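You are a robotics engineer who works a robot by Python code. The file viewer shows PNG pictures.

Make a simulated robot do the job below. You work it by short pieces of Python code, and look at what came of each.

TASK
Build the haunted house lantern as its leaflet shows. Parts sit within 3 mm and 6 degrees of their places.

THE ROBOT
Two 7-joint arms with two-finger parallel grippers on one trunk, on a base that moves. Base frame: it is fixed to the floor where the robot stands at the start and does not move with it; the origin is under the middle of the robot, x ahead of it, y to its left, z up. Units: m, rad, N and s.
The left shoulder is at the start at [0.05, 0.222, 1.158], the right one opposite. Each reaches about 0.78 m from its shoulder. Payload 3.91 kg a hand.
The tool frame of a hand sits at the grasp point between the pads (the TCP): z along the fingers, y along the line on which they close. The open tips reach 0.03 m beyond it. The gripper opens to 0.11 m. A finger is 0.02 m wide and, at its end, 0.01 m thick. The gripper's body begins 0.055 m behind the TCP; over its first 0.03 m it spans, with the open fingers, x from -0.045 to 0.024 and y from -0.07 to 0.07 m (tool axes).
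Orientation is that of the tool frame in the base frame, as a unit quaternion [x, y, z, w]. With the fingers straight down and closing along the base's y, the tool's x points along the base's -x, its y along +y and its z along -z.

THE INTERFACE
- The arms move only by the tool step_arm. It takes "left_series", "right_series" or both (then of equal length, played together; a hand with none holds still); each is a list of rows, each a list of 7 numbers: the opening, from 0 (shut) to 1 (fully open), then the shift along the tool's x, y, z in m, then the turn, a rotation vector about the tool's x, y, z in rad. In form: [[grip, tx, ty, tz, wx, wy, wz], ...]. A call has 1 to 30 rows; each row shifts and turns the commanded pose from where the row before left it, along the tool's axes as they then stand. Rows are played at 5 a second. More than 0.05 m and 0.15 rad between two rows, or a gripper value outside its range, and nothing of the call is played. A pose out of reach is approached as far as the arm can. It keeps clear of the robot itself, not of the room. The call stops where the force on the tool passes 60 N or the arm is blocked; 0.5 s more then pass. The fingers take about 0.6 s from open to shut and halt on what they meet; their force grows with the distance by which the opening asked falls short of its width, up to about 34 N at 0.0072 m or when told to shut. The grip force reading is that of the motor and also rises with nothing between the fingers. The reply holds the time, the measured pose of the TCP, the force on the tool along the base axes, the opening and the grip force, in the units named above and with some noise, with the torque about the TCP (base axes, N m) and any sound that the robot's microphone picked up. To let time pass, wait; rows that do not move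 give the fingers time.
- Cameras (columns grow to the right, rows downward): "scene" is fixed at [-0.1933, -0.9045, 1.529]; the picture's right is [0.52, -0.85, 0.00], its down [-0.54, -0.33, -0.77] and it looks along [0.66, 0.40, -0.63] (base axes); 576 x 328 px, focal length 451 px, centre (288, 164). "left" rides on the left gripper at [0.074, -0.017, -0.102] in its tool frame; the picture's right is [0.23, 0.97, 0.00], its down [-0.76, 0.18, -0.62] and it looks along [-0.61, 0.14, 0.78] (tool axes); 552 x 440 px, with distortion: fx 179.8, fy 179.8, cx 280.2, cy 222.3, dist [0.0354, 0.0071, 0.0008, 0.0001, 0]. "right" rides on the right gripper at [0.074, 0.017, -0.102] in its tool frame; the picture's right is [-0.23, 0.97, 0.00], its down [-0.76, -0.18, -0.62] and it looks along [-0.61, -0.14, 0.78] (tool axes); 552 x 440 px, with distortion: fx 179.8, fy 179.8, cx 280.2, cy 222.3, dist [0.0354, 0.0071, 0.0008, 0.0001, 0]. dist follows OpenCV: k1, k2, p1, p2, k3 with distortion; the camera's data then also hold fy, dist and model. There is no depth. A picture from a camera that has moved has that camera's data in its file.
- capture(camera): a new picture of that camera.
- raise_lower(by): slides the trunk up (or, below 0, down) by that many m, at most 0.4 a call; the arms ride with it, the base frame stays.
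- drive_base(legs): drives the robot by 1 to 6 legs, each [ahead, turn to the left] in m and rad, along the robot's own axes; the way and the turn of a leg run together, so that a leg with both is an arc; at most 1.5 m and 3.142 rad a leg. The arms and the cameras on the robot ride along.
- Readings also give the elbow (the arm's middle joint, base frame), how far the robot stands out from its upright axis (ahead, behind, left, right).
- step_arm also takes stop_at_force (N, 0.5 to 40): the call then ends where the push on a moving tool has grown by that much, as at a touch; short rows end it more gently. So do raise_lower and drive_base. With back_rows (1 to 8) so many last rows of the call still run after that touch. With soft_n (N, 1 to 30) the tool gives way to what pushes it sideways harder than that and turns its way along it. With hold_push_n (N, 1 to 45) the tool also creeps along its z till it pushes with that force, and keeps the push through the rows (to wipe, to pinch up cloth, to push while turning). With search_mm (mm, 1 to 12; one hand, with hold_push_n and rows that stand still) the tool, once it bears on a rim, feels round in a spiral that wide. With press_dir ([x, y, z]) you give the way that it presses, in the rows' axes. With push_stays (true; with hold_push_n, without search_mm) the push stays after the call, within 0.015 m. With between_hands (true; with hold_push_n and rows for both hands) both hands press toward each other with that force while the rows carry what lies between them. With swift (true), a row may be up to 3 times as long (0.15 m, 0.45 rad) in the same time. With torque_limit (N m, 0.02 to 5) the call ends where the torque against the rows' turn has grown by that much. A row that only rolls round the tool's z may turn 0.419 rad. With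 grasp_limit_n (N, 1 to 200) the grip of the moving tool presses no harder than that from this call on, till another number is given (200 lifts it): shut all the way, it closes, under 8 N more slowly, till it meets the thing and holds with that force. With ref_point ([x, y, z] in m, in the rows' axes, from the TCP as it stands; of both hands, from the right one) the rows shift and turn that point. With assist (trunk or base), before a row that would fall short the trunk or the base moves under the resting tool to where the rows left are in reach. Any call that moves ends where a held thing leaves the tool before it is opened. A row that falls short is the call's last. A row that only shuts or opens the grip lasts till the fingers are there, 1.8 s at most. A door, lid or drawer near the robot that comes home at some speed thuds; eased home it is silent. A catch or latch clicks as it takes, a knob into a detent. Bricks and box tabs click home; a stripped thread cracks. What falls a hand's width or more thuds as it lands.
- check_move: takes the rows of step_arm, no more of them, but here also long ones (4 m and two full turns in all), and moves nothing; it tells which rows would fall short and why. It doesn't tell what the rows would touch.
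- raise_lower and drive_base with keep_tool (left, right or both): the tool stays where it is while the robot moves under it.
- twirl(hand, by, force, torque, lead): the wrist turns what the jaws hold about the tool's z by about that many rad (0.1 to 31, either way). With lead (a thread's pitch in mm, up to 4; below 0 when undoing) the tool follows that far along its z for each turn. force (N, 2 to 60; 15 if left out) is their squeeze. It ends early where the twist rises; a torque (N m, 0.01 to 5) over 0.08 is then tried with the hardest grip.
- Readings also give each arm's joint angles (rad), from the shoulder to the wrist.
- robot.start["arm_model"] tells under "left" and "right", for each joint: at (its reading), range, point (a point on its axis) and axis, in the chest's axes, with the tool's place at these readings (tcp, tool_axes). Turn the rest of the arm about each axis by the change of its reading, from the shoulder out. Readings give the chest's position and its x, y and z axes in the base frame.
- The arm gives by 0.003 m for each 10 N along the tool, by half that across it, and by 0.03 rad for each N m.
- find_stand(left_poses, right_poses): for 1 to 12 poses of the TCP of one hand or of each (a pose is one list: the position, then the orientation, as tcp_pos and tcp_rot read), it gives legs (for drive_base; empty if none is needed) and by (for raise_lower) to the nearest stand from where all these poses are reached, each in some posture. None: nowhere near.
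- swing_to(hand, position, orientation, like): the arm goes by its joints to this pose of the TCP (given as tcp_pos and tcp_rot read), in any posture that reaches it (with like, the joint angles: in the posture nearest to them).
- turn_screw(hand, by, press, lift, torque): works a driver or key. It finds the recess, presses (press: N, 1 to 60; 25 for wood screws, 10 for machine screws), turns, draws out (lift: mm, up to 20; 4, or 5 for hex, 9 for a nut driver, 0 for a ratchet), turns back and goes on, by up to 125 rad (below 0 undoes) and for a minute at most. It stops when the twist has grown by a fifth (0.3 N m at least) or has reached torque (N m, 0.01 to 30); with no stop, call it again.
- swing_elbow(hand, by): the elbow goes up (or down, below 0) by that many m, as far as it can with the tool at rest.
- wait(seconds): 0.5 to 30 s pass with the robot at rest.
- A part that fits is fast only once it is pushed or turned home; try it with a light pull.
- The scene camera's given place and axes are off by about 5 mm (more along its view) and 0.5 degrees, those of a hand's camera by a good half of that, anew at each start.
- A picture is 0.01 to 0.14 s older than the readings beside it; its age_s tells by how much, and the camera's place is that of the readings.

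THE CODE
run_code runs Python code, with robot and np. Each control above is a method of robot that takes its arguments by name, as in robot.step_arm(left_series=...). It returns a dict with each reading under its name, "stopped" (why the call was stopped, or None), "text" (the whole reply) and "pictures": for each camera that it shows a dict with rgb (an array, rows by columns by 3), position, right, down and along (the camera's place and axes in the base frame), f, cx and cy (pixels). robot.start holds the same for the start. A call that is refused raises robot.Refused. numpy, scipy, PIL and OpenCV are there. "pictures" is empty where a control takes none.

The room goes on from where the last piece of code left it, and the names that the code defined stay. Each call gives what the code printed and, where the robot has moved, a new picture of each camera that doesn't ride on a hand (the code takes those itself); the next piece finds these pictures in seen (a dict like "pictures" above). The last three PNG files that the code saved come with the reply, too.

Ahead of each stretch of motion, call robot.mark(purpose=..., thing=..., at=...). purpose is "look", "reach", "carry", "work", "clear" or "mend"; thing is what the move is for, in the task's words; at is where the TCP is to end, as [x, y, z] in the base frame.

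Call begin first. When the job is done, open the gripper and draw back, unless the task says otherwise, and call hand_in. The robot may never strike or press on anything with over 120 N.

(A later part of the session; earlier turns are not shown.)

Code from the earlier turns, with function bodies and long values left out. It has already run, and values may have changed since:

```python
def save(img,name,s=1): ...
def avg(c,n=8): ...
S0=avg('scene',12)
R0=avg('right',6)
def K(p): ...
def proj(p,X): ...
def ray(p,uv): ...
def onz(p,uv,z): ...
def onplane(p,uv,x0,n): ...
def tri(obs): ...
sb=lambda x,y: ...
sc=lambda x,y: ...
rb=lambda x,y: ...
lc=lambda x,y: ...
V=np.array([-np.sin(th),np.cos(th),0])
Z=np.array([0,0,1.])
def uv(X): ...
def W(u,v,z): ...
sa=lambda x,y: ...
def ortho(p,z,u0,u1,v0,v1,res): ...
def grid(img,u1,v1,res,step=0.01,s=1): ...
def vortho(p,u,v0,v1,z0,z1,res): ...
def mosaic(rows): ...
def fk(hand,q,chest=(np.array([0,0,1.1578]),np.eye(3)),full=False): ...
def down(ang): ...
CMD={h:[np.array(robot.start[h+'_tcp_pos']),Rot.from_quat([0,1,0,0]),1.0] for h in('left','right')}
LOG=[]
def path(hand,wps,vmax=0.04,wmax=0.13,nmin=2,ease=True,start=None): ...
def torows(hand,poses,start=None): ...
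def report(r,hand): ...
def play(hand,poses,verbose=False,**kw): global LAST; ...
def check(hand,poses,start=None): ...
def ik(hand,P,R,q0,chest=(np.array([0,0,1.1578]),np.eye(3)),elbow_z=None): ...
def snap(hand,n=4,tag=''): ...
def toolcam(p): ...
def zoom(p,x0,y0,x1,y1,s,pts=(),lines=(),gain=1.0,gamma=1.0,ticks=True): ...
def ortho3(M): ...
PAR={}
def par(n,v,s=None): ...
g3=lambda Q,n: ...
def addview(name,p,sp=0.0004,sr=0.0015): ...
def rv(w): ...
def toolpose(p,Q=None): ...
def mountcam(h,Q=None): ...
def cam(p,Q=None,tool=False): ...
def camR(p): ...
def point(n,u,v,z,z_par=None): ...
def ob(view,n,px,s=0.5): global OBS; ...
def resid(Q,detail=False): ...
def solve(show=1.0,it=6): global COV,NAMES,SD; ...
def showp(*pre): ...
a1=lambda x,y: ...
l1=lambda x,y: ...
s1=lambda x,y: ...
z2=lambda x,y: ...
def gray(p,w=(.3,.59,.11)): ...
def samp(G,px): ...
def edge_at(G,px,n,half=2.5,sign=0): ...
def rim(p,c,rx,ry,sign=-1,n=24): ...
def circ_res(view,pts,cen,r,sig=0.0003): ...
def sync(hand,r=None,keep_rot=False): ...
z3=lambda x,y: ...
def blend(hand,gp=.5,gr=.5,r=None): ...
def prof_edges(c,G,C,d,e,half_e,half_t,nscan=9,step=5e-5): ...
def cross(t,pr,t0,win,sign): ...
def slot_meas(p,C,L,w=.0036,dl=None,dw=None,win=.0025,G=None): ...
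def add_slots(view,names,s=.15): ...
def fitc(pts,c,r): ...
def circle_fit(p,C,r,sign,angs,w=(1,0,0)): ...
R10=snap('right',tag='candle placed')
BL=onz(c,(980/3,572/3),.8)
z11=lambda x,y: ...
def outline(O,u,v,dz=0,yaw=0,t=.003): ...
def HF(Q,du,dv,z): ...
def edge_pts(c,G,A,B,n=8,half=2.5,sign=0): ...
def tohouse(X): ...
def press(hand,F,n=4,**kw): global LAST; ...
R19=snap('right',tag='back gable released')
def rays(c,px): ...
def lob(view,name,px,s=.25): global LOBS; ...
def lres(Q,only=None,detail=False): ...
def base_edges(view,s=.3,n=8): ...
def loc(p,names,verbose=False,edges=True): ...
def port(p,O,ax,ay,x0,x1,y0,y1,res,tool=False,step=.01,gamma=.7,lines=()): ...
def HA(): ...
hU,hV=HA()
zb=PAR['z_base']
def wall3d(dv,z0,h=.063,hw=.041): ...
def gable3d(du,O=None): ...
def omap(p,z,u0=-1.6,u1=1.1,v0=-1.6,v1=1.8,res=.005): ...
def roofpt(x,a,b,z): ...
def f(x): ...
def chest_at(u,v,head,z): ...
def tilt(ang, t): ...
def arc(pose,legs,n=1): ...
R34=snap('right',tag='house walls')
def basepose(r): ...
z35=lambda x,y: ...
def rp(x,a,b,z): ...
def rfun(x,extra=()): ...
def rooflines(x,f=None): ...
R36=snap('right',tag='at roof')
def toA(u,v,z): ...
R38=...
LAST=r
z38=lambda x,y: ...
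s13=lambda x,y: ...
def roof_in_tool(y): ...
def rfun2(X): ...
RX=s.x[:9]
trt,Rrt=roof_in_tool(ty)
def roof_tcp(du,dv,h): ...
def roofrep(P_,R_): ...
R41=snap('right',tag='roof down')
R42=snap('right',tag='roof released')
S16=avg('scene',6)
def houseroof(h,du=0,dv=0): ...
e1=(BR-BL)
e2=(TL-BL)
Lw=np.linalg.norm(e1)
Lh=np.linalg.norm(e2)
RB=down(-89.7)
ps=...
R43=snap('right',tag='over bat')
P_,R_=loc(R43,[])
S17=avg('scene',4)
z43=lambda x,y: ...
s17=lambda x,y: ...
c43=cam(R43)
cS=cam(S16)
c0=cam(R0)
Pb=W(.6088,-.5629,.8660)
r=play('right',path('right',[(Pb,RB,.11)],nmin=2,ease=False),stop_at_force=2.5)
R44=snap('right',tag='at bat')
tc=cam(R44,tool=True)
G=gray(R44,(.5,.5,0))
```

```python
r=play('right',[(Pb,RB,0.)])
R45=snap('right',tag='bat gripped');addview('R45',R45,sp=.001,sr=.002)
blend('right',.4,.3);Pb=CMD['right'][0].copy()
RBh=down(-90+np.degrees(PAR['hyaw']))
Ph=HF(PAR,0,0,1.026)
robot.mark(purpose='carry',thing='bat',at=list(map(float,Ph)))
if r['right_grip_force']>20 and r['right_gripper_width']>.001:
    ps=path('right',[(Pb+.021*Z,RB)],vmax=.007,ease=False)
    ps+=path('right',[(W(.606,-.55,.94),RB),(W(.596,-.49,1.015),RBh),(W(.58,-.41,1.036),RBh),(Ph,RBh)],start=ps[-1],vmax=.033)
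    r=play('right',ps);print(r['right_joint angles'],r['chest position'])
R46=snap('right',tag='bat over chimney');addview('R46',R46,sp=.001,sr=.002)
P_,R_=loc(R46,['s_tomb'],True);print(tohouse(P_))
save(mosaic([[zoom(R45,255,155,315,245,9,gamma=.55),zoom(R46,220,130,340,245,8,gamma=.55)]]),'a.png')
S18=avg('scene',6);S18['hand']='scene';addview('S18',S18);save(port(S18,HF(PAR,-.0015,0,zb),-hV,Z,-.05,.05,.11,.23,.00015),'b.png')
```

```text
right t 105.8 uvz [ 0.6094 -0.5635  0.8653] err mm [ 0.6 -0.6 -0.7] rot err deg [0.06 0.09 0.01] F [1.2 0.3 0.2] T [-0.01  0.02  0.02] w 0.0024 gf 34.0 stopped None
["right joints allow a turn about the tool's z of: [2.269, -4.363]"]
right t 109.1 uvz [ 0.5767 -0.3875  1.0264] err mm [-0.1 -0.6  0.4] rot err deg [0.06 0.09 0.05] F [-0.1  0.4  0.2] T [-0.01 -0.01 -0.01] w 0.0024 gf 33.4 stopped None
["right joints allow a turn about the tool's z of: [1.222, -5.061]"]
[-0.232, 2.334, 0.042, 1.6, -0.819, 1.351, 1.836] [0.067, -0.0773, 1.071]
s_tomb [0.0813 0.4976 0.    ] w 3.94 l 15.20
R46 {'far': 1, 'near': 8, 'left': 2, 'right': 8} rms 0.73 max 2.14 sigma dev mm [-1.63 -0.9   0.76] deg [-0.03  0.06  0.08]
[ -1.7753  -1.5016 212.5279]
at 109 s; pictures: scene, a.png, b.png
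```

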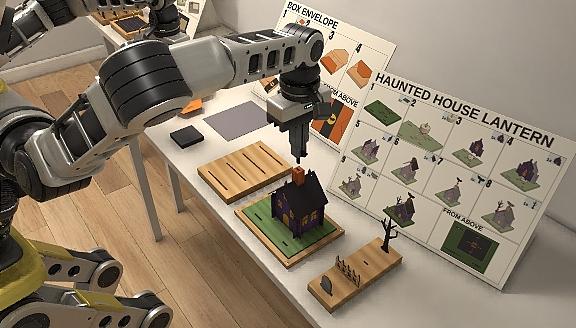

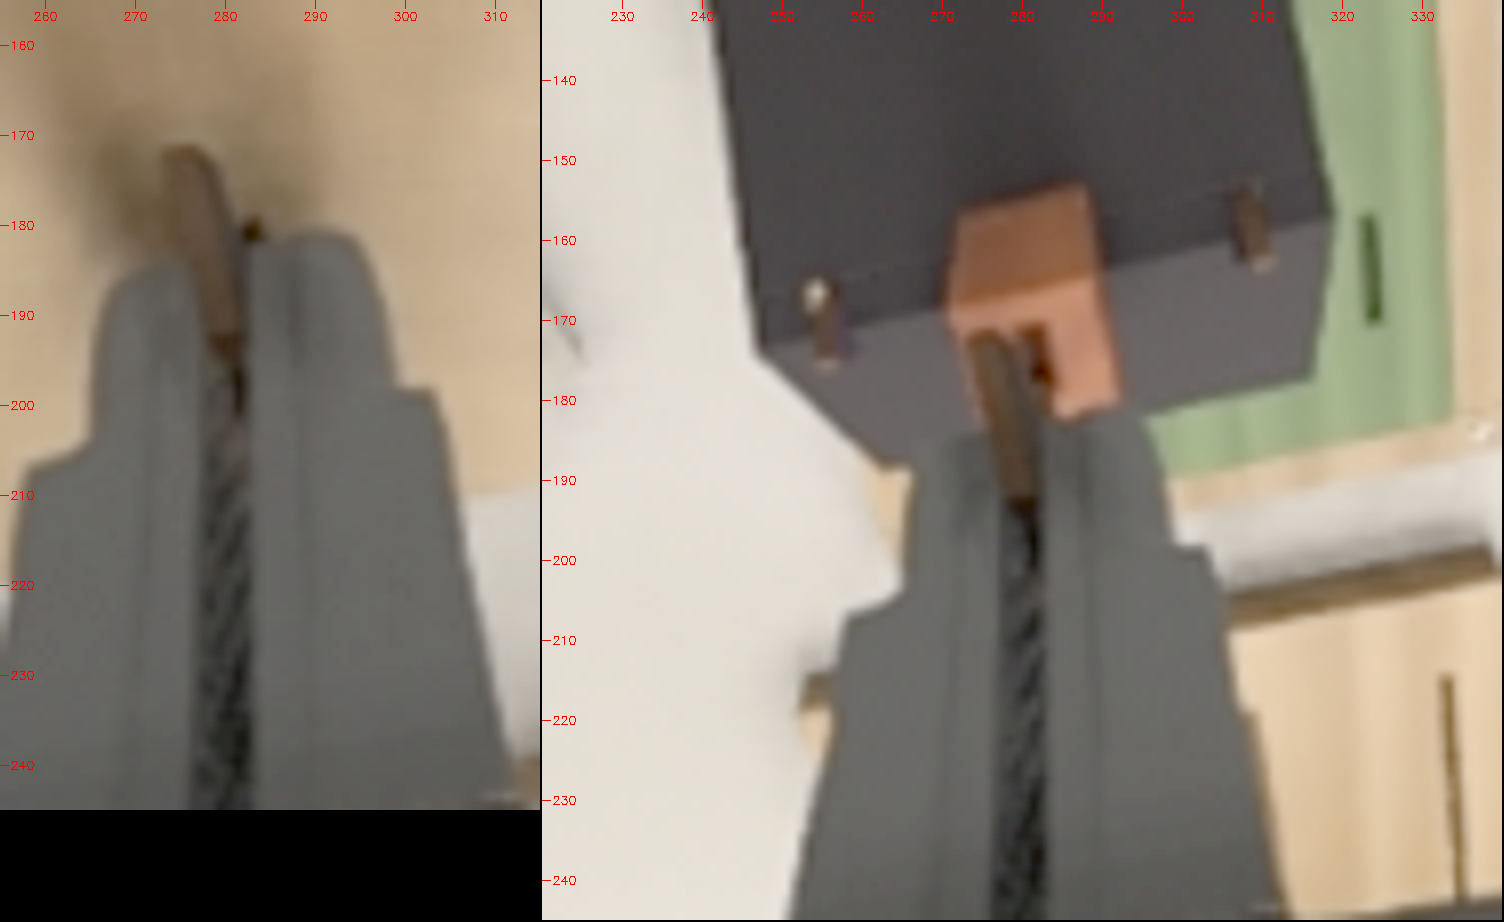

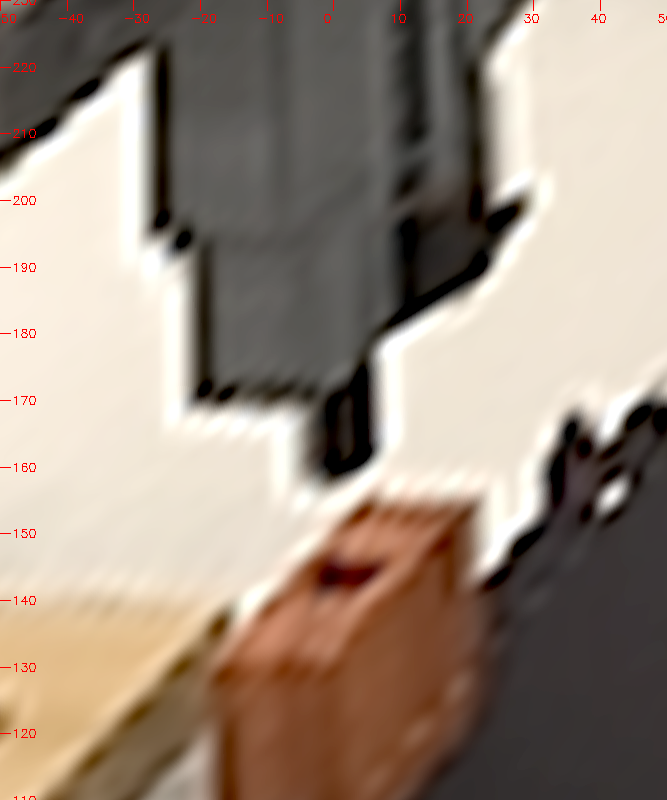

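```python
tc=cam(R44,tool=True)
a=onplane(tc,(170+737/7,120+359/7),[0,0,.0135],[0,0,1]);b=onplane(tc,(170+836/7,120+768/7),[0,0,.0135],[0,0,1]);print('wing tips',a*1e3,b*1e3,(a+b)*500)
print('rack slot near end',onz(tc,(170+788/7,120+420/7),.0468)*1e3,'far',onz(tc,(170+800/7,120+492/7),.0468)*1e3)
c=cam(R46);G=gray(R46,(1,0,0));P_,R_=toolpose(R46)
zc=zb+.140
C=HF(PAR,0,0,zc)
t,pr=prof_edges(c,G,C,hU,hV,.004,.014);e1_=cross(t,pr,-.009,.003,1);print('front edge',e1_*1e3)
t,pr=prof_edges(c,G,C-.0075*hV,hU,hV,.001,.014);print('front/back',cross(t,pr,-.009,.003,1)*1e3,cross(t,pr,.009,.003,-1)*1e3)
t,pr=prof_edges(c,G,C-.005*hU,hV,hU,.002,.014);print('right edge',cross(t,pr,-.009,.003,1)*1e3)
save(mosaic([[port(R46,C,-hV,hU,-.016,.016,-.016,.016,.00005,step=.005,gamma=.6),port(R42,C,-hV,hU,-.016,.016,-.016,.016,.00005,step=.005,gamma=.6),port(S16,C,-hV,hU,-.016,.016,-.016,.016,.00005,step=.005,gamma=.6)]]),'a.png')
print('stem tip',tohouse(P_+R_@[0,-.0003,.053]))
```

```text
wing tips [26.4553  0.3722 13.5   ] [-26.6192  -0.6585  13.5   ] [-0.0819 -0.1432 13.5   ]
rack slot near end [ 3.7401  0.3718 46.8   ] far [-6.6383 -0.3485 46.8   ]
front edge -9.479009638653038
front/back -9.559967926878189 9.079360635486555
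right edge -7.5983278848074285
stem tip [ -1.6183  -1.4663 159.5273]
at 109 s; pictures: a.png
```

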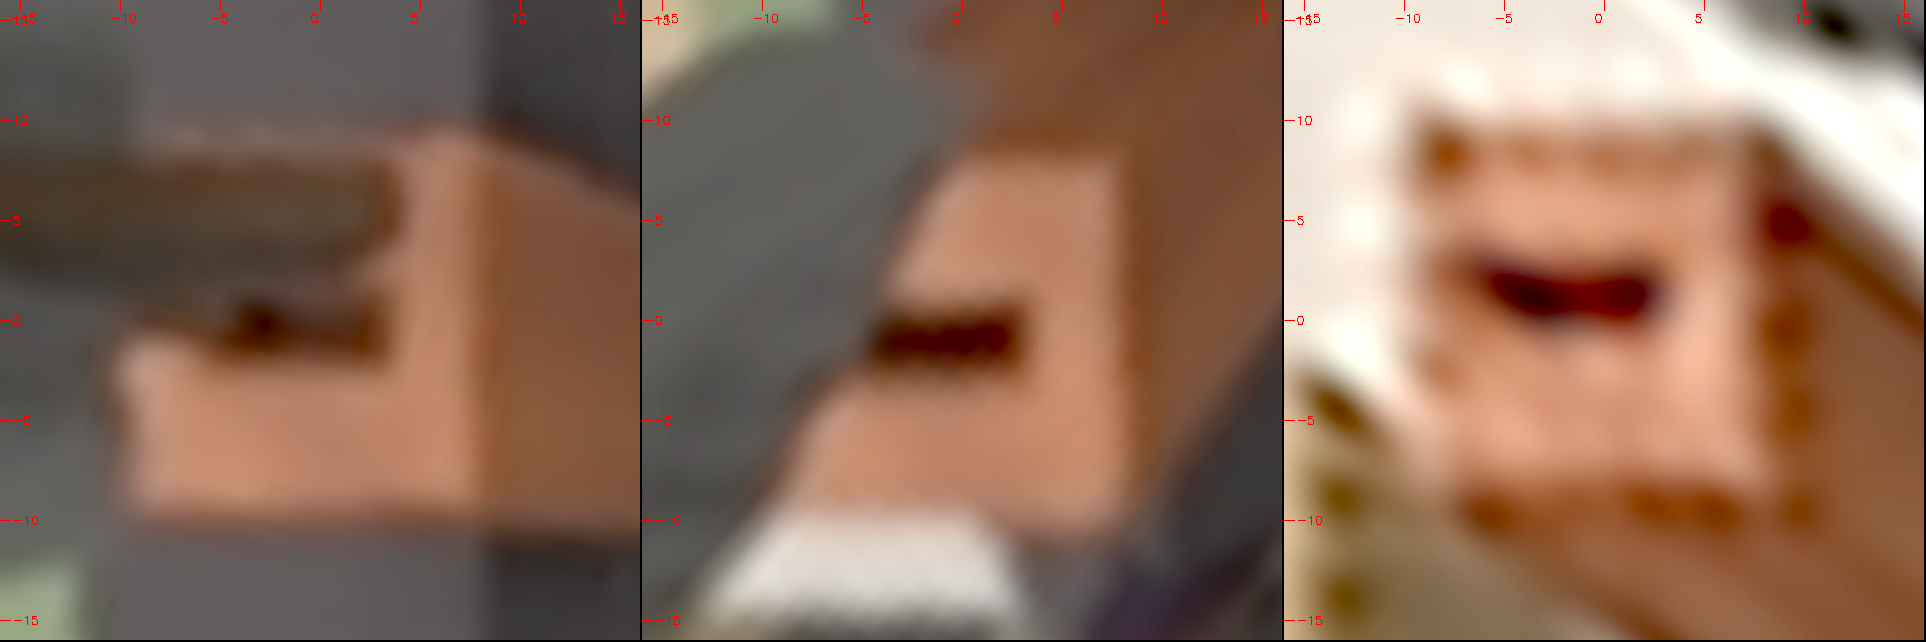

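```python
p1=CMD['right'][0]+W(.0013,.0016,-.015)
r=play('right',path('right',[(p1,RBh)],vmax=.008,nmin=4))
R47=snap('right',tag='bat near chimney');addview('R47',R47,sp=.001,sr=.002)
P_,R_=loc(R47,['s_tomb']);tip=tohouse(P_+R_@[-.0003,-.0003,.053]);print('stem tip',tip)
c=cam(R47);G=gray(R47,(1,0,0))
t,pr=prof_edges(c,G,C-.0075*hV,hU,hV,.001,.014);print('front/back',cross(t,pr,-.009,.003,1)*1e3,cross(t,pr,.009,.003,-1)*1e3)
t,pr=prof_edges(c,G,C-.005*hU,hV,hU,.002,.014);print('right edge',cross(t,pr,-.009,.003,1)*1e3)
S19=avg('scene',6);S19['hand']='scene';addview('S19',S19)
save(mosaic([[port(R47,C,-hV,hU,-.016,.016,-.016,.016,.00005,step=.005,gamma=.6),zoom(S19,285,150,313,182,20,gamma=.6)]]),'a.png')
```

```text
right t 110.2 uvz [ 0.5778 -0.3852  1.0108] err mm [-0.3  0.1 -0.2] rot err deg [0.06 0.09 0.05] F [-0.1  0.5  0.5] T [-0.    0.01 -0.02] w 0.0024 gf 33.6 stopped None
["right joints allow a turn about the tool's z of: [1.222, -5.061]"]
R47 {'far': 1, 'near': 8, 'left': 3, 'right': 8} rms 0.79 max 2.73 sigma dev mm [-1.5  -0.82  0.91] deg [-0.02  0.05  0.06]
stem tip [ -0.3259   1.1965 144.0803]
front/back -10.08152459476086 8.94813931956425
right edge -7.413200253236608
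at 110 s; pictures: scene, a.png
```

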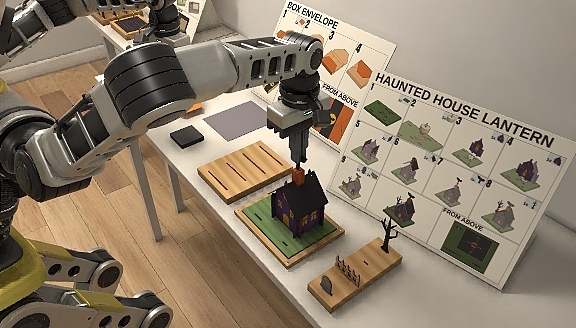

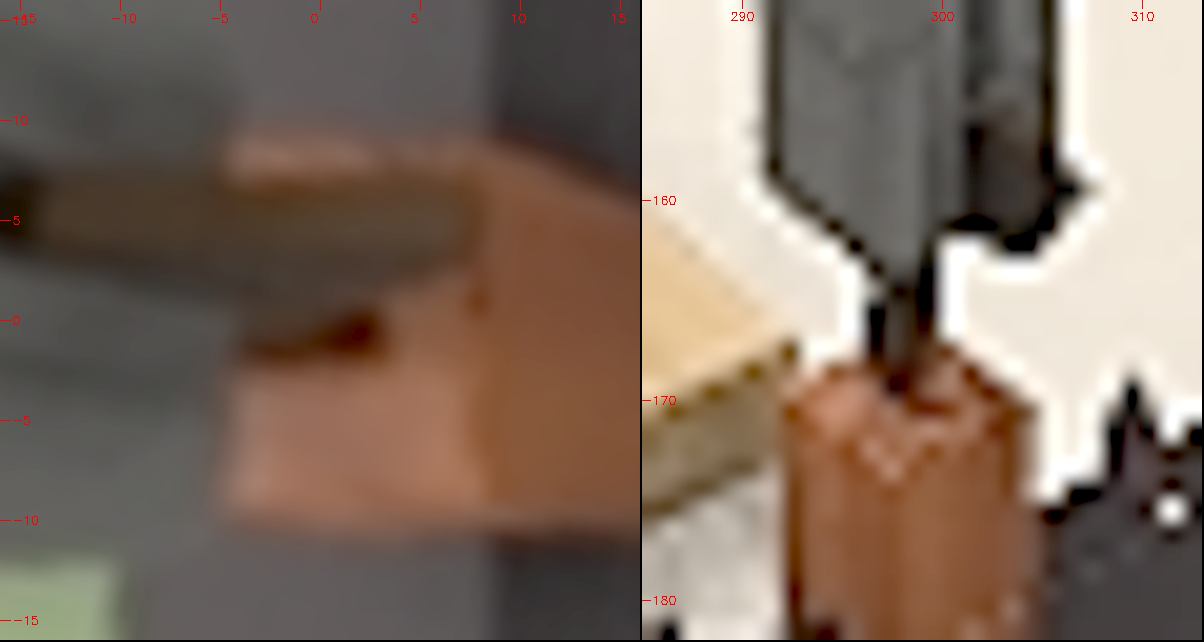

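```python
robot.mark(purpose='work',thing='bat',at=list(map(float,HF(PAR,0,.001,.998))))
p1=CMD['right'][0]+W(-.0001,-.0001,0)
zs=list(np.arange(.002,.0261,.002))
r=play('right',[(p1-z*Z,RBh,0.) for z in zs],stop_at_force=3.5)
R48=snap('right',tag='bat down');addview('R48',R48,sp=.001,sr=.002)
P_,R_=loc(R48,['s_tomb']);tip=tohouse(P_+R_@[-.0003,-.0003,.053]);print('stem tip',tip)
S20=avg('scene',6);S20['hand']='scene';addview('S20',S20)
save(mosaic([[port(R48,C,-hV,hU,-.016,.016,-.016,.016,.00005,step=.005,gamma=.6),zoom(S20,285,150,313,182,20,gamma=.6)]]),'a.png')
```

```text
right t 111.4 uvz [ 0.578  -0.3845  1.0092] err mm [ 0.   0.9 24.2] rot err deg [0.06 0.09 0.05] F [-0.  -0.5 -0.1] T [-0.05  0.02  0.02] w 0.0024 gf 34.2 stopped stopped in row 3 (right hand): the force on the tool changed by as much as was asked; the commanded pose now lies on the row's line, as far along as the tool got
["right joints allow a turn about the tool's z of: [1.222, -5.061]", "stopped in row 3 (right hand): the force on the tool changed by as much as was asked; the commanded pose now lies on the row's line, as far along as the tool got"]
R48 {'far': 1, 'near': 8, 'left': 3, 'right': 8} rms 0.77 max 2.64 sigma dev mm [-1.51 -1.35  0.67] deg [-0.04  0.04  0.09]
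stem tip [ -0.0849   1.3914 142.2441]
at 111 s; pictures: scene, a.png
```

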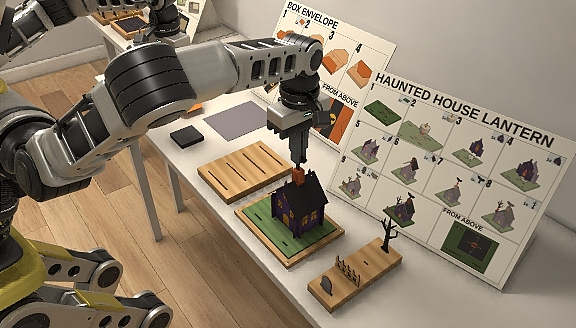

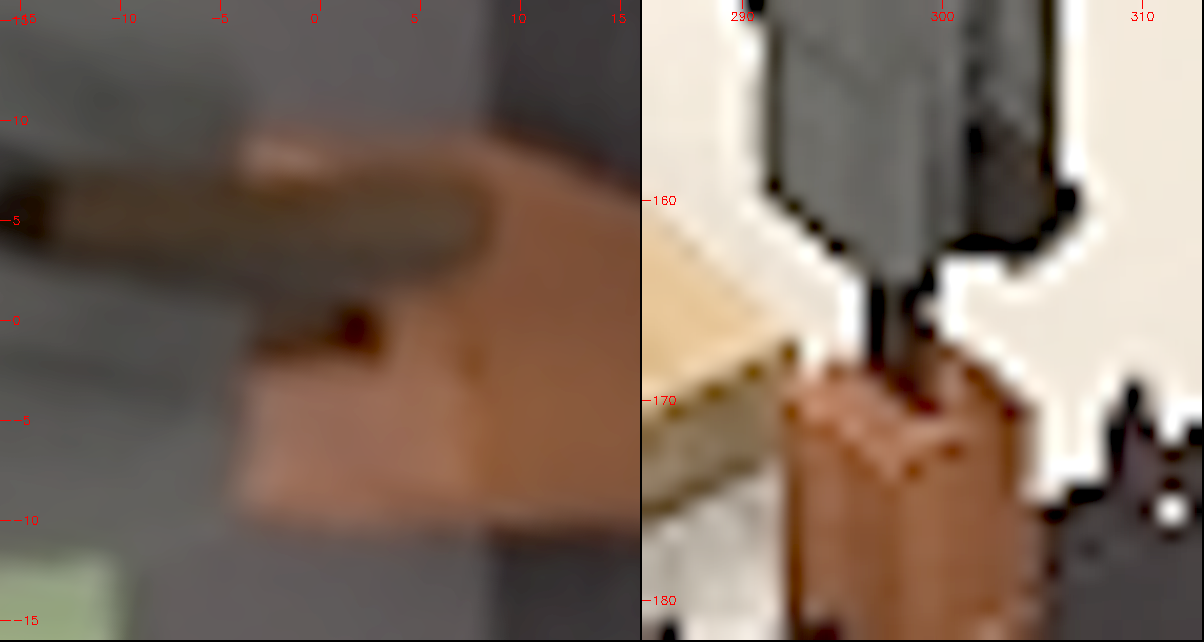

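```python
tc=cam(R48,tool=True)
stem=[proj(tc,[[.004,y,.03],[.004,y,.0545],[-.004,y,.0545]]) for y in(-.0018,.0012)]
ims=[zoom(p,270,164,294,190,24,gamma=.5,ticks=False) for p in(R46,R47,R48)]
ims2=[zoom(R45,270,164,294,190,24,gamma=.5,ticks=False),zoom(R44,270,164,294,190,24,gamma=.5,ticks=False),zoom(R48,270,164,294,190,24,gamma=.5,lines=stem)]
save(mosaic([ims,ims2]),'a.png')
for p in(R36,R38,R41):
    tc_=cam(p,tool=True);Ct=trt+Rrt@[0,0,RX[6]]
    print(slot_meas.__name__,end=' ')
    G=gray(p,(1,0,0));t,pr=prof_edges(tc_,G,Ct,Rrt[:,0],Rrt[:,1],.002,.008);a,b=cross(t,pr,-.002,.002,-1),cross(t,pr,.002,.002,1)
    t,pr=prof_edges(tc_,G,Ct,Rrt[:,1],Rrt[:,0],.0005,.012);c_,d=cross(t,pr,-.0045,.002,-1),cross(t,pr,.0045,.002,1);print(np.round(np.array([a,b,c_,d])*1e3,2))
```

```text
slot_meas [-1.77  2.61 -4.39  4.01]
slot_meas [-1.9   2.38 -4.15  4.  ]
slot_meas [-1.95  1.83 -4.17  3.99]
at 111 s; pictures: a.png
```

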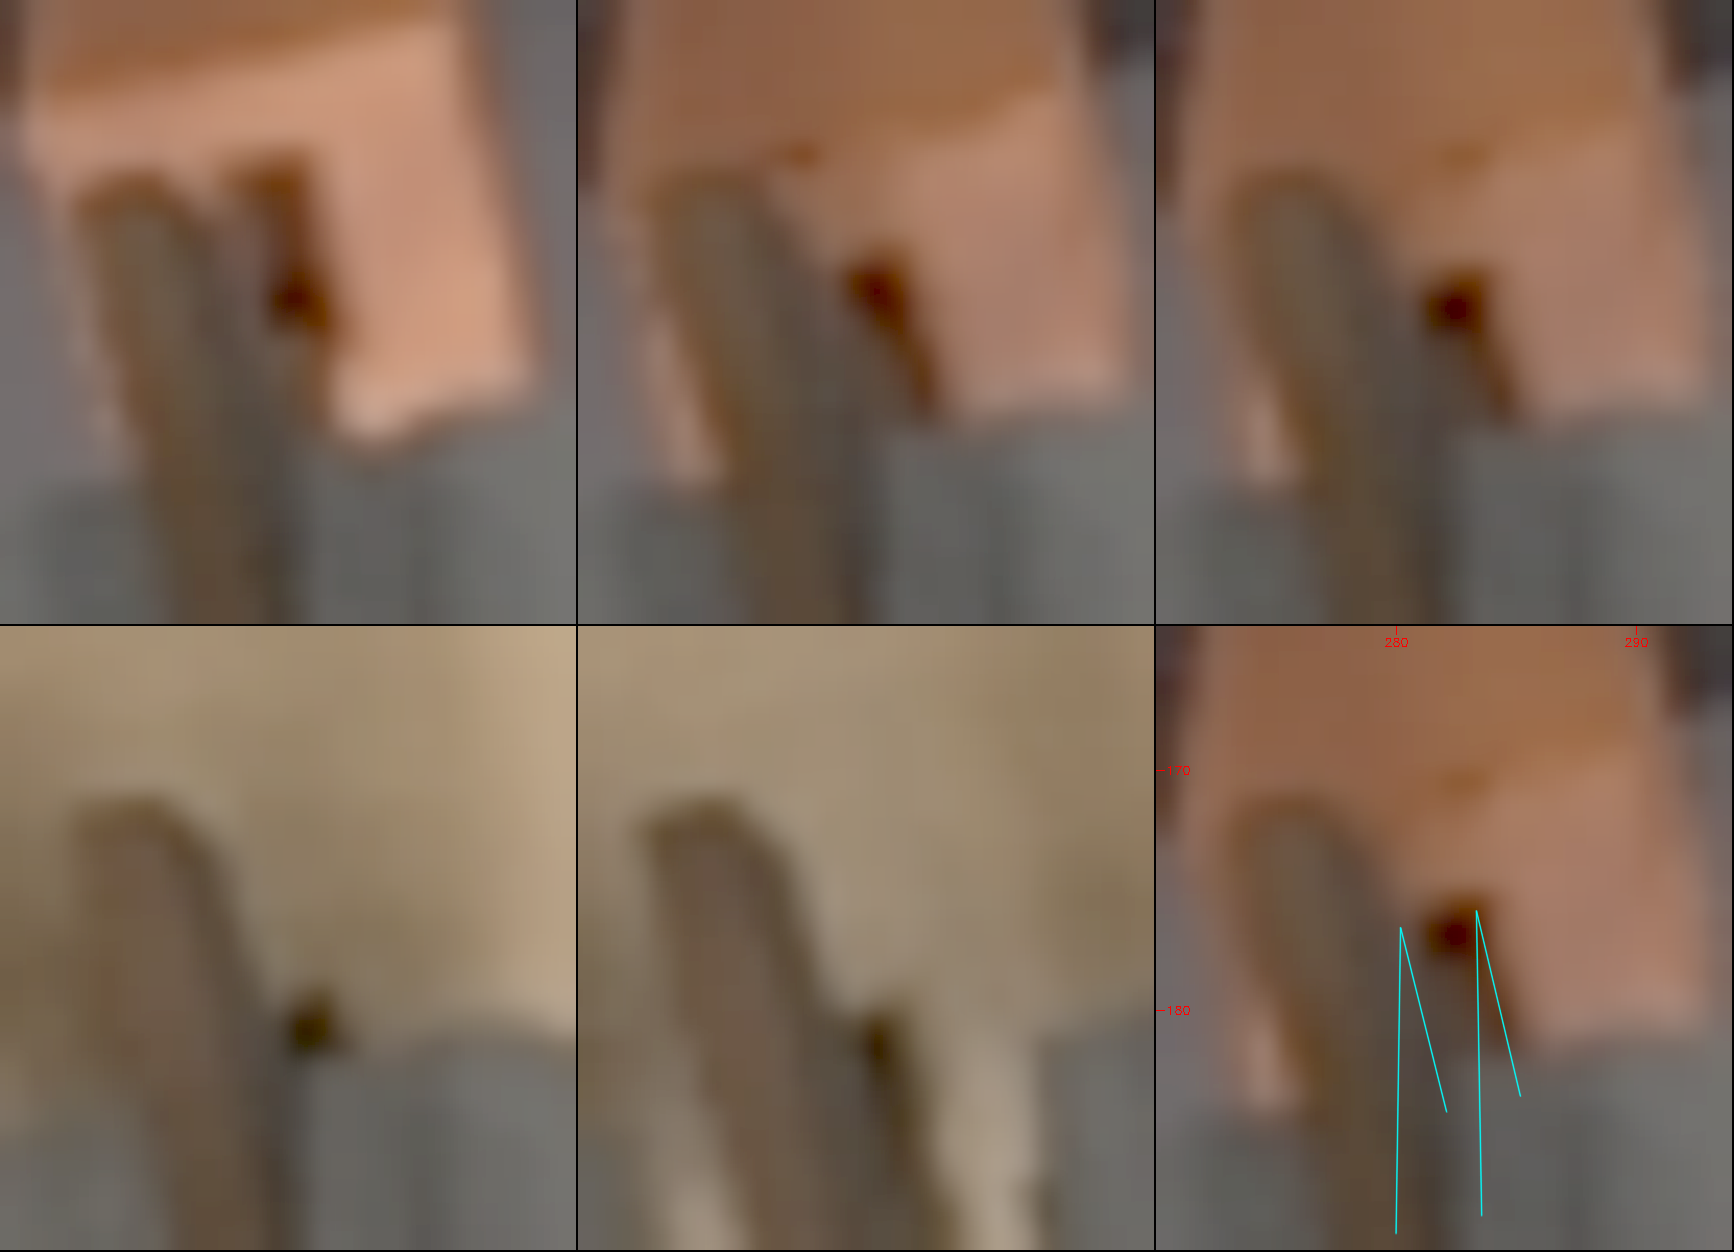

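```python
CMD['right'][0]=np.array([p1[0],p1[1],1.0092])
p1=CMD['right'][0]+W(-.0004,-.0009,0)
zs=[-.0003,0,.001]+list(np.arange(.003,.0231,.002))
r=play('right',[(p1-z*Z,RBh,0.) for z in zs],stop_at_force=3.5)
R49=snap('right',tag='bat down 2');addview('R49',R49,sp=.001,sr=.002)
P_,R_=loc(R49,['s_tomb']);tip=tohouse(P_+R_@[-.0003,-.0003,.0545]);print('stem tip',tip)
S21=avg('scene',6);S21['hand']='scene';addview('S21',S21)
save(mosaic([[zoom(R49,266,164,298,196,20,gamma=.5),zoom(S21,285,150,313,182,20,gamma=.6)]]),'a.png')
```

```text
right t 113.1 uvz [ 0.5766 -0.3859  1.0067] err mm [-1.   0.4 20.5] rot err deg [0.06 0.09 0.05] F [0.1 0.5 0.3] T [0.04 0.01 0.01] w 0.0024 gf 34.1 stopped stopped in row 6 (right hand): the force on the tool changed by as much as was asked; the commanded pose now lies on the row's line, as far along as the tool got
["right joints allow a turn about the tool's z of: [1.222, -5.061]", "stopped in row 6 (right hand): the force on the tool changed by as much as was asked; the commanded pose now lies on the row's line, as far along as the tool got"]
R49 {'far': 1, 'near': 8, 'left': 3, 'right': 8} rms 0.81 max 3.04 sigma dev mm [-0.71 -0.79  1.06] deg [-0.01  0.02  0.1 ]
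stem tip [ -0.7463   0.5473 138.6335]
at 113 s; pictures: scene, a.png
```

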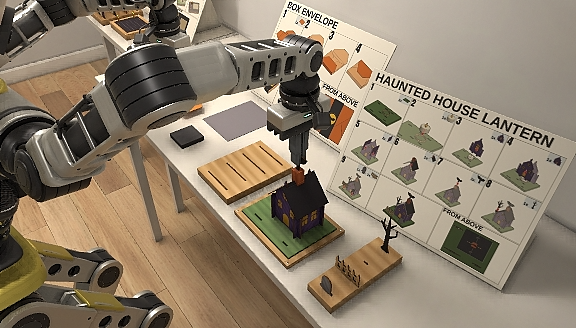

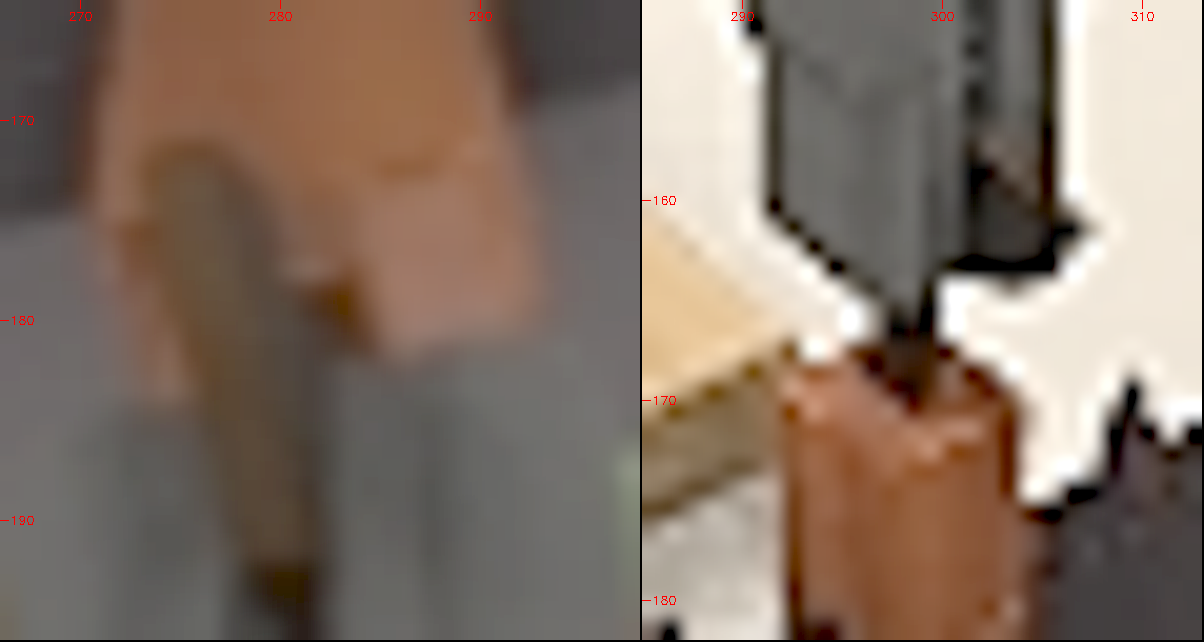

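```python
def chim(p):
    c=cam(p);G=gray(p,(1,0,0));P_,R_=toolpose(p);Cc=HF(PAR,0,0,zb+.141)
    t,pr=prof_edges(c,G,Cc-.0005*hU,hV,hU,.0005,.012);e=cross(t,pr,-.0035,.002,-1)
    t,pr=prof_edges(c,G,Cc-.0075*hV,hU,hV,.001,.014);f,b=cross(t,pr,-.009,.003,1),cross(t,pr,.009,.003,-1)
    t,pr=prof_edges(c,G,Cc-.002*hV,hU,hV,.0005,.014);s=cross(t,pr,-.002,.002,-1)
    print(p['name'],'slot near end dv %.2f -> centre %.2f; chimney du %.2f..%.2f; slot front edge %.2f; stem'%(e*1e3,e*1e3+4.07,f*1e3,b*1e3,s*1e3),tohouse(P_+R_@[-.0003,-.0003,.0545]))
for p in(R46,R47,R48,R49):chim(p)
save(mosaic([[zoom(p,225,90,335,200,5,gamma=.5) for p in(R47,R48,R49)]]),'a.png')
d=np.abs(S21['rgb'].astype(int)-S20['rgb']).sum(2);save(zoom(dict(rgb=np.repeat(np.clip(d*2,0,255).astype(np.uint8)[...,None],3,2)),260,150,340,245,8),'b.png')
```

```text
R46 slot near end dv -4.13 -> centre -0.06; chimney du -9.48..8.99; slot front edge -2.54; stem [ -1.623   -1.1654 158.0275]
R47 slot near end dv -3.73 -> centre 0.34; chimney du -10.03..8.87; slot front edge -2.30; stem [ -0.3296   1.1978 142.5803]
R48 slot near end dv -3.63 -> centre 0.44; chimney du -9.95..9.06; slot front edge -2.01; stem [ -0.0885   1.3921 140.7441]
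R49 slot near end dv -2.97 -> centre 1.10; chimney du -10.61..8.72; slot front edge -2.81; stem [ -0.7463   0.5473 138.6335]
at 113 s; pictures: a.png, b.png
```

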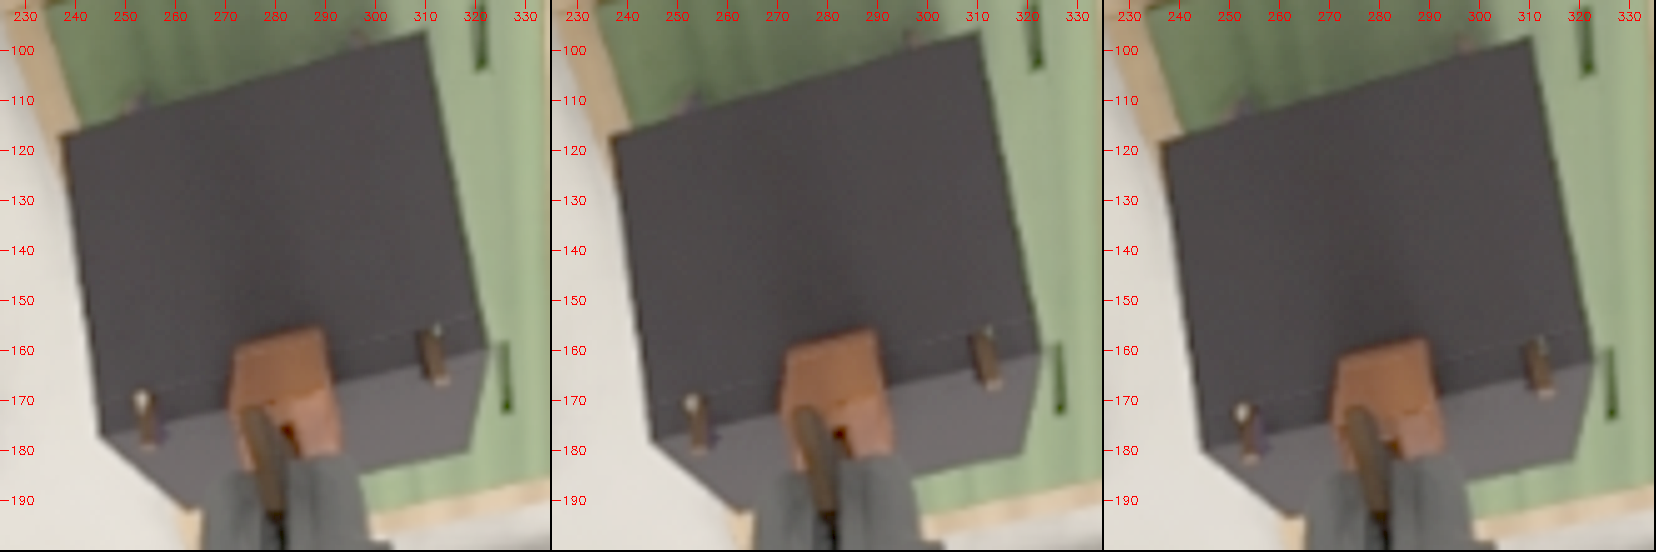

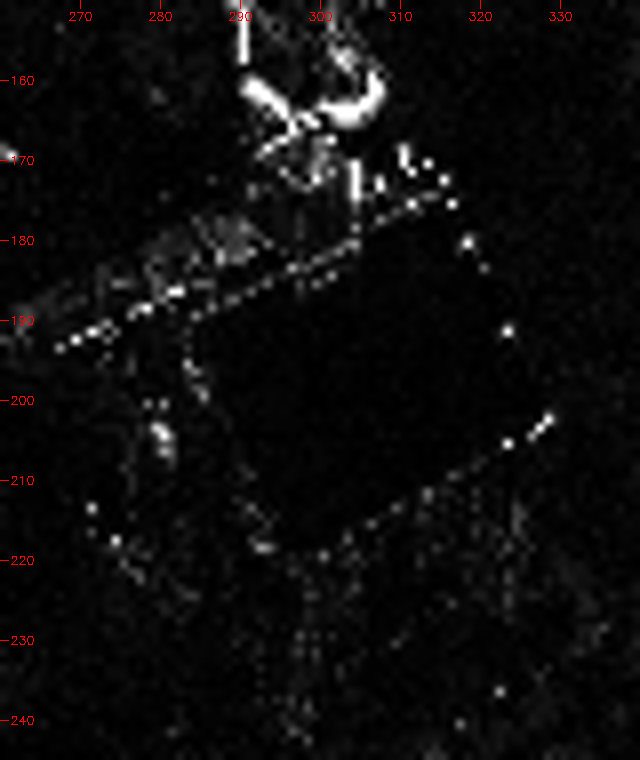

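```python
CMD['right'][0]=np.array([p1[0],p1[1],1.0070])
p1=CMD['right'][0]+W(0,.0004,0)
zs=[0,.001]+list(np.arange(.0025,.0211,.0015))
r=play('right',[(p1-z*Z,RBh,0.) for z in zs],stop_at_force=6)
R50=snap('right',tag='bat down 3');addview('R50',R50,sp=.001,sr=.002)
P_,R_=loc(R50,['s_tomb']);print('stem tip',tohouse(P_+R_@[-.0003,-.0003,.0545]))
S22=avg('scene',6);S22['hand']='scene';addview('S22',S22)
save(mosaic([[zoom(R50,266,164,298,196,20,gamma=.5),zoom(S22,285,150,313,182,20,gamma=.6)]]),'a.png')
```

```text
right t 115.4 uvz [ 0.5782 -0.3857  1.0026] err mm [ 0.6  0.2 16.1] rot err deg [0.06 0.09 0.05] F [ 0.1 -0.7  0.7] T [-0.02  0.   -0.04] w 0.0024 gf 34.2 stopped stopped in row 9 (right hand): the force on the tool changed by as much as was asked; the commanded pose now lies on the row's line, as far along as the tool got
["right joints allow a turn about the tool's z of: [1.222, -5.061]", "stopped in row 9 (right hand): the force on the tool changed by as much as was asked; the commanded pose now lies on the row's line, as far along as the tool got"]
R50 {'far': 1, 'near': 8, 'left': 2, 'right': 8} rms 0.75 max 2.36 sigma dev mm [-1.75 -1.09 -0.46] deg [-0.05  0.04  0.11]
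stem tip [ -0.1664   0.4173 133.0044]
at 115 s; pictures: scene, a.png
```

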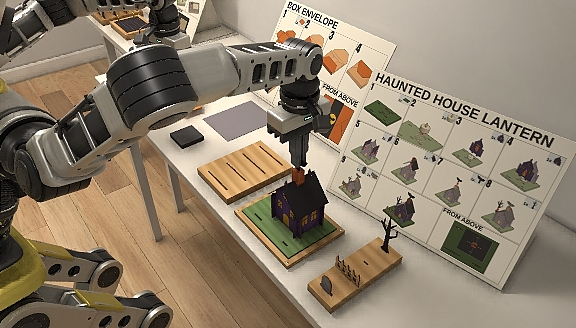

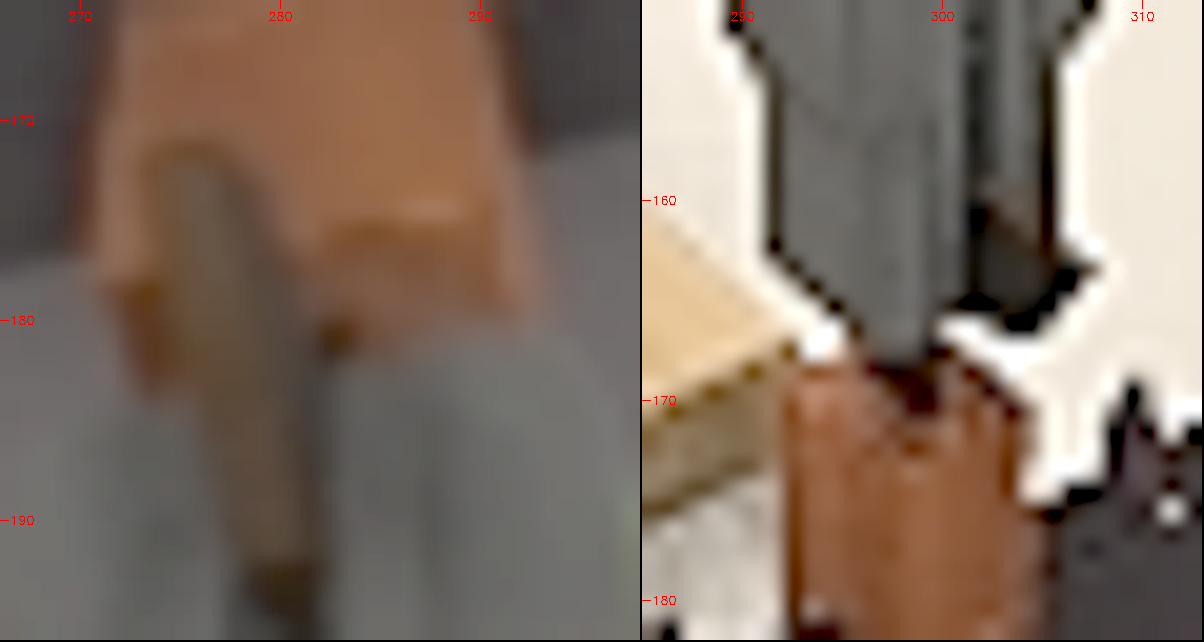

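```python
r=press('right',8,5)
R51=snap('right',tag='bat pressed');addview('R51',R51,sp=.001,sr=.002)
P_,R_=loc(R51,['s_tomb']);print('stem tip',tohouse(P_+R_@[-.0003,-.0003,.0545]))
save(mosaic([[port(p,BL,e1/Lw,e2/Lh,.135,.235,0.005,.095,.00016,step=.01,gamma=.8) for p in(R34,S0|{'hand':'scene'})],[port(p,BL,e1/Lw,e2/Lh,.02,.12,0.005,.095,.00016,step=.01,gamma=.8) for p in(R19,R10)]]),'b.png')
```

```text
right t 116.5 uvz [ 0.5782 -0.3856  1.0023] err mm [ 0.6  0.3 15.8] rot err deg [-0.22 -0.13  0.05] F [-1.1 -1.8  8.2] T [-0.1  0.   0. ] w 0.0024 gf 33.6 stopped None
["right joints allow a turn about the tool's z of: [1.222, -5.061]"]
R51 {'far': 1, 'near': 8, 'left': 4, 'right': 8} rms 0.75 max 2.58 sigma dev mm [-1.6  -0.75 -0.1 ] deg [-0.03  0.04  0.09]
stem tip [  0.1497   0.5934 133.0657]
at 117 s; pictures: scene, b.png
```

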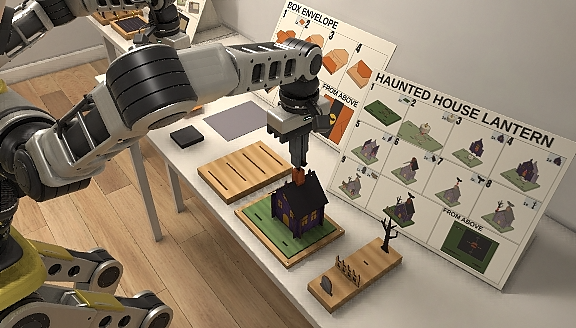

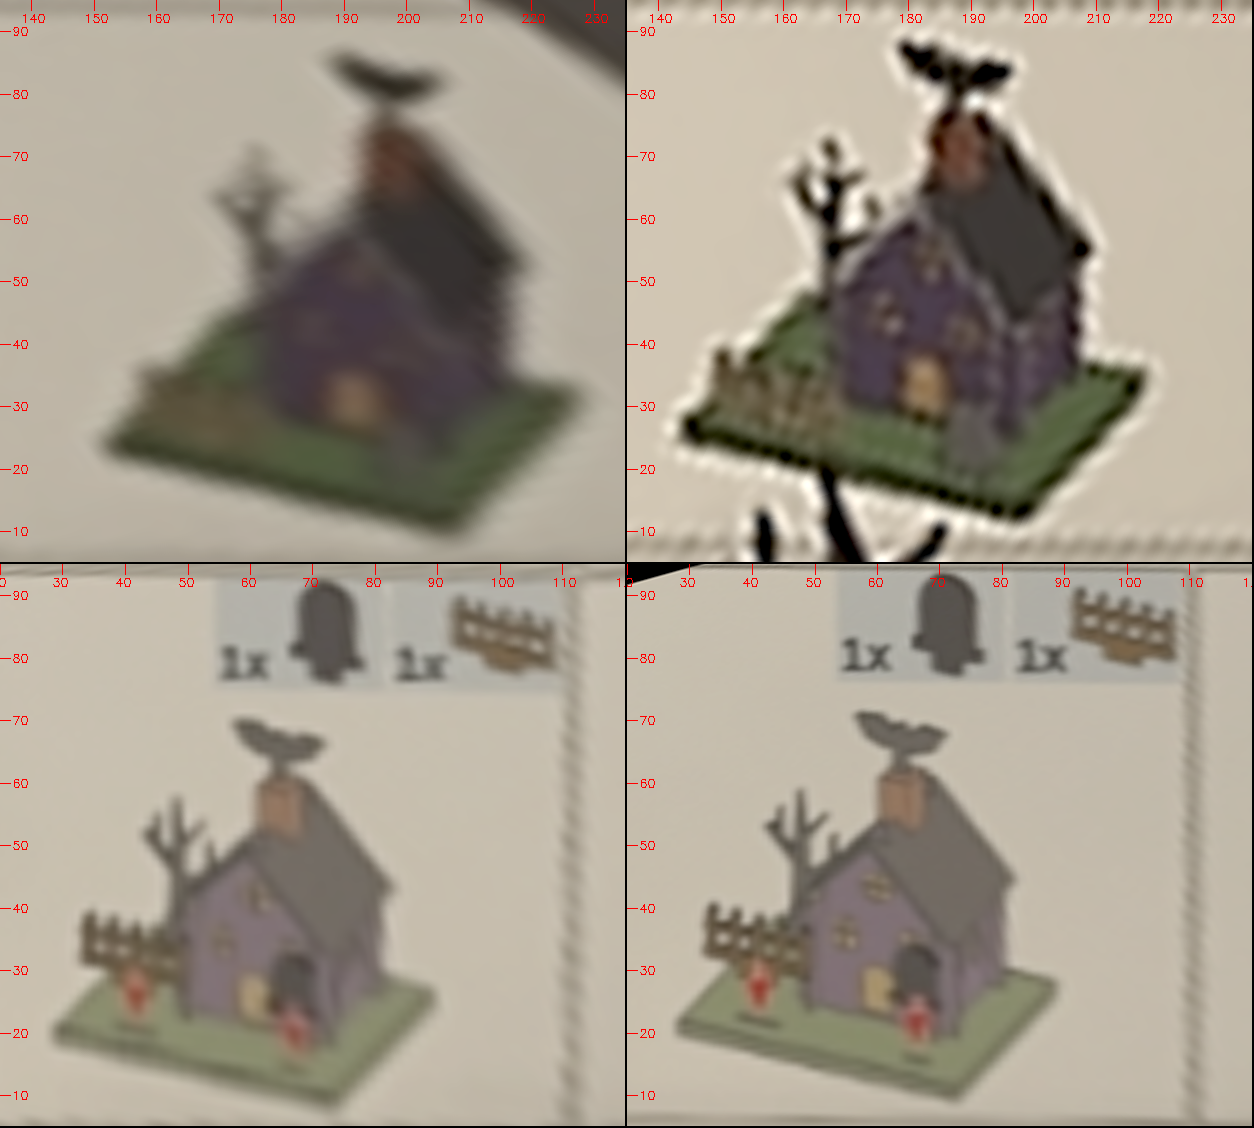

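```python
print(LAST['text'])
for h,c,r in LOG[-6:]:
    print(h, None if c is None else uv(c[0]).round(4), uv(np.array(r['right_tcp_pos'])).round(4), np.round(r['right_ft_force'],1), r['right_gripper_width'], r['stopped'])
p=avg('right',4);p['hand']='right'
s=avg('scene',6);s['hand']='scene'
from PIL import Image
Image.fromarray(np.clip(p['rgb'],0,255).astype(np.uint8)).resize((1104,880),Image.LANCZOS).save('a.png')
Image.fromarray(np.clip(s['rgb'],0,255).astype(np.uint8)).resize((1152,656),Image.LANCZOS).save('b.png')
```

```text
t: 116.5
left_tcp_pos: [0.5114, -0.1487, 1.0024]
left_tcp_rot: [0.077, 0.997, 0.0, 0.001]
left_ft_force: [-0.3, 0.0, 0.5]
left_mean force: [-0.08, 0.15, 0.06]
left_ft_torque: [-0.02, -0.01, 0.01]
left_gripper_width: 0.11
left_grip_force: 0.0
left_joint angles: [1.808, 0.192, -1.487, 1.393, -1.361, 1.737, -1.915]
left_elbow: [0.4392, 0.1242, 1.1403]
right_tcp_pos: [0.3966, -0.5707, 1.0023]
right_tcp_rot: [-0.565, 0.825, -0.002, -0.001]
right_ft_force: [-1.7, -1.3, 8.2]
right_mean force: [-0.48, -1.06, 6.97]
right_ft_torque: [-0.09, 0.04, 0.0]
right_gripper_width: 0.0024
right_grip_force: 33.6
right_joint angles: [-0.267, 2.32, 0.026, 1.639, -0.845, 1.278, 1.855]
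right_elbow: [0.1199, -0.5308, 1.2615]
right joints allow a turn about the tool's z of: [1.222, -5.061]
trunk travel left (down, up): [-0.312, 0.17]
robot x, y, heading: [0.0684, -0.0802, -0.156]
stands out: [0.496, 0.293, 0.32, 0.53]
chest position: [0.0666, -0.0769, 1.071]
chest axes: [[0.9876, -0.1567, 0.0006], [0.1567, 0.9876, -0.0004], [-0.0005, 0.0005, 1.0]]
right [ 0.5768 -0.3869  1.026 ] [ 0.5767 -0.3875  1.0264] [0.1 0.4 0.2] 0.0024 None
right [ 0.5781 -0.3853  1.011 ] [ 0.5778 -0.3852  1.0108] [0.1 0.5 0.5] 0.0024 None
right [ 0.578  -0.3854  0.985 ] [ 0.578  -0.3845  1.0092] [-0.2 -0.5 -0.1] 0.0024 stopped in row 3 (right hand): the force on the tool changed by as much as was asked; the commanded pose now lies on the row's line, as far along as the tool got
right [ 0.5776 -0.3863  0.9862] [ 0.5766 -0.3859  1.0067] [0.3 0.4 0.3] 0.0024 stopped in row 6 (right hand): the force on the tool changed by as much as was asked; the commanded pose now lies on the row's line, as far along as the tool got
right [ 0.5776 -0.3859  0.9865] [ 0.5782 -0.3857  1.0026] [-0.2 -0.7  0.7] 0.0024 stopped in row 9 (right hand): the force on the tool changed by as much as was asked; the commanded pose now lies on the row's line, as far along as the tool got
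right None [ 0.5782 -0.3856  1.0023] [-1.7 -1.3  8.2] 0.0024 None
at 117 s; pictures: a.png, b.png
```

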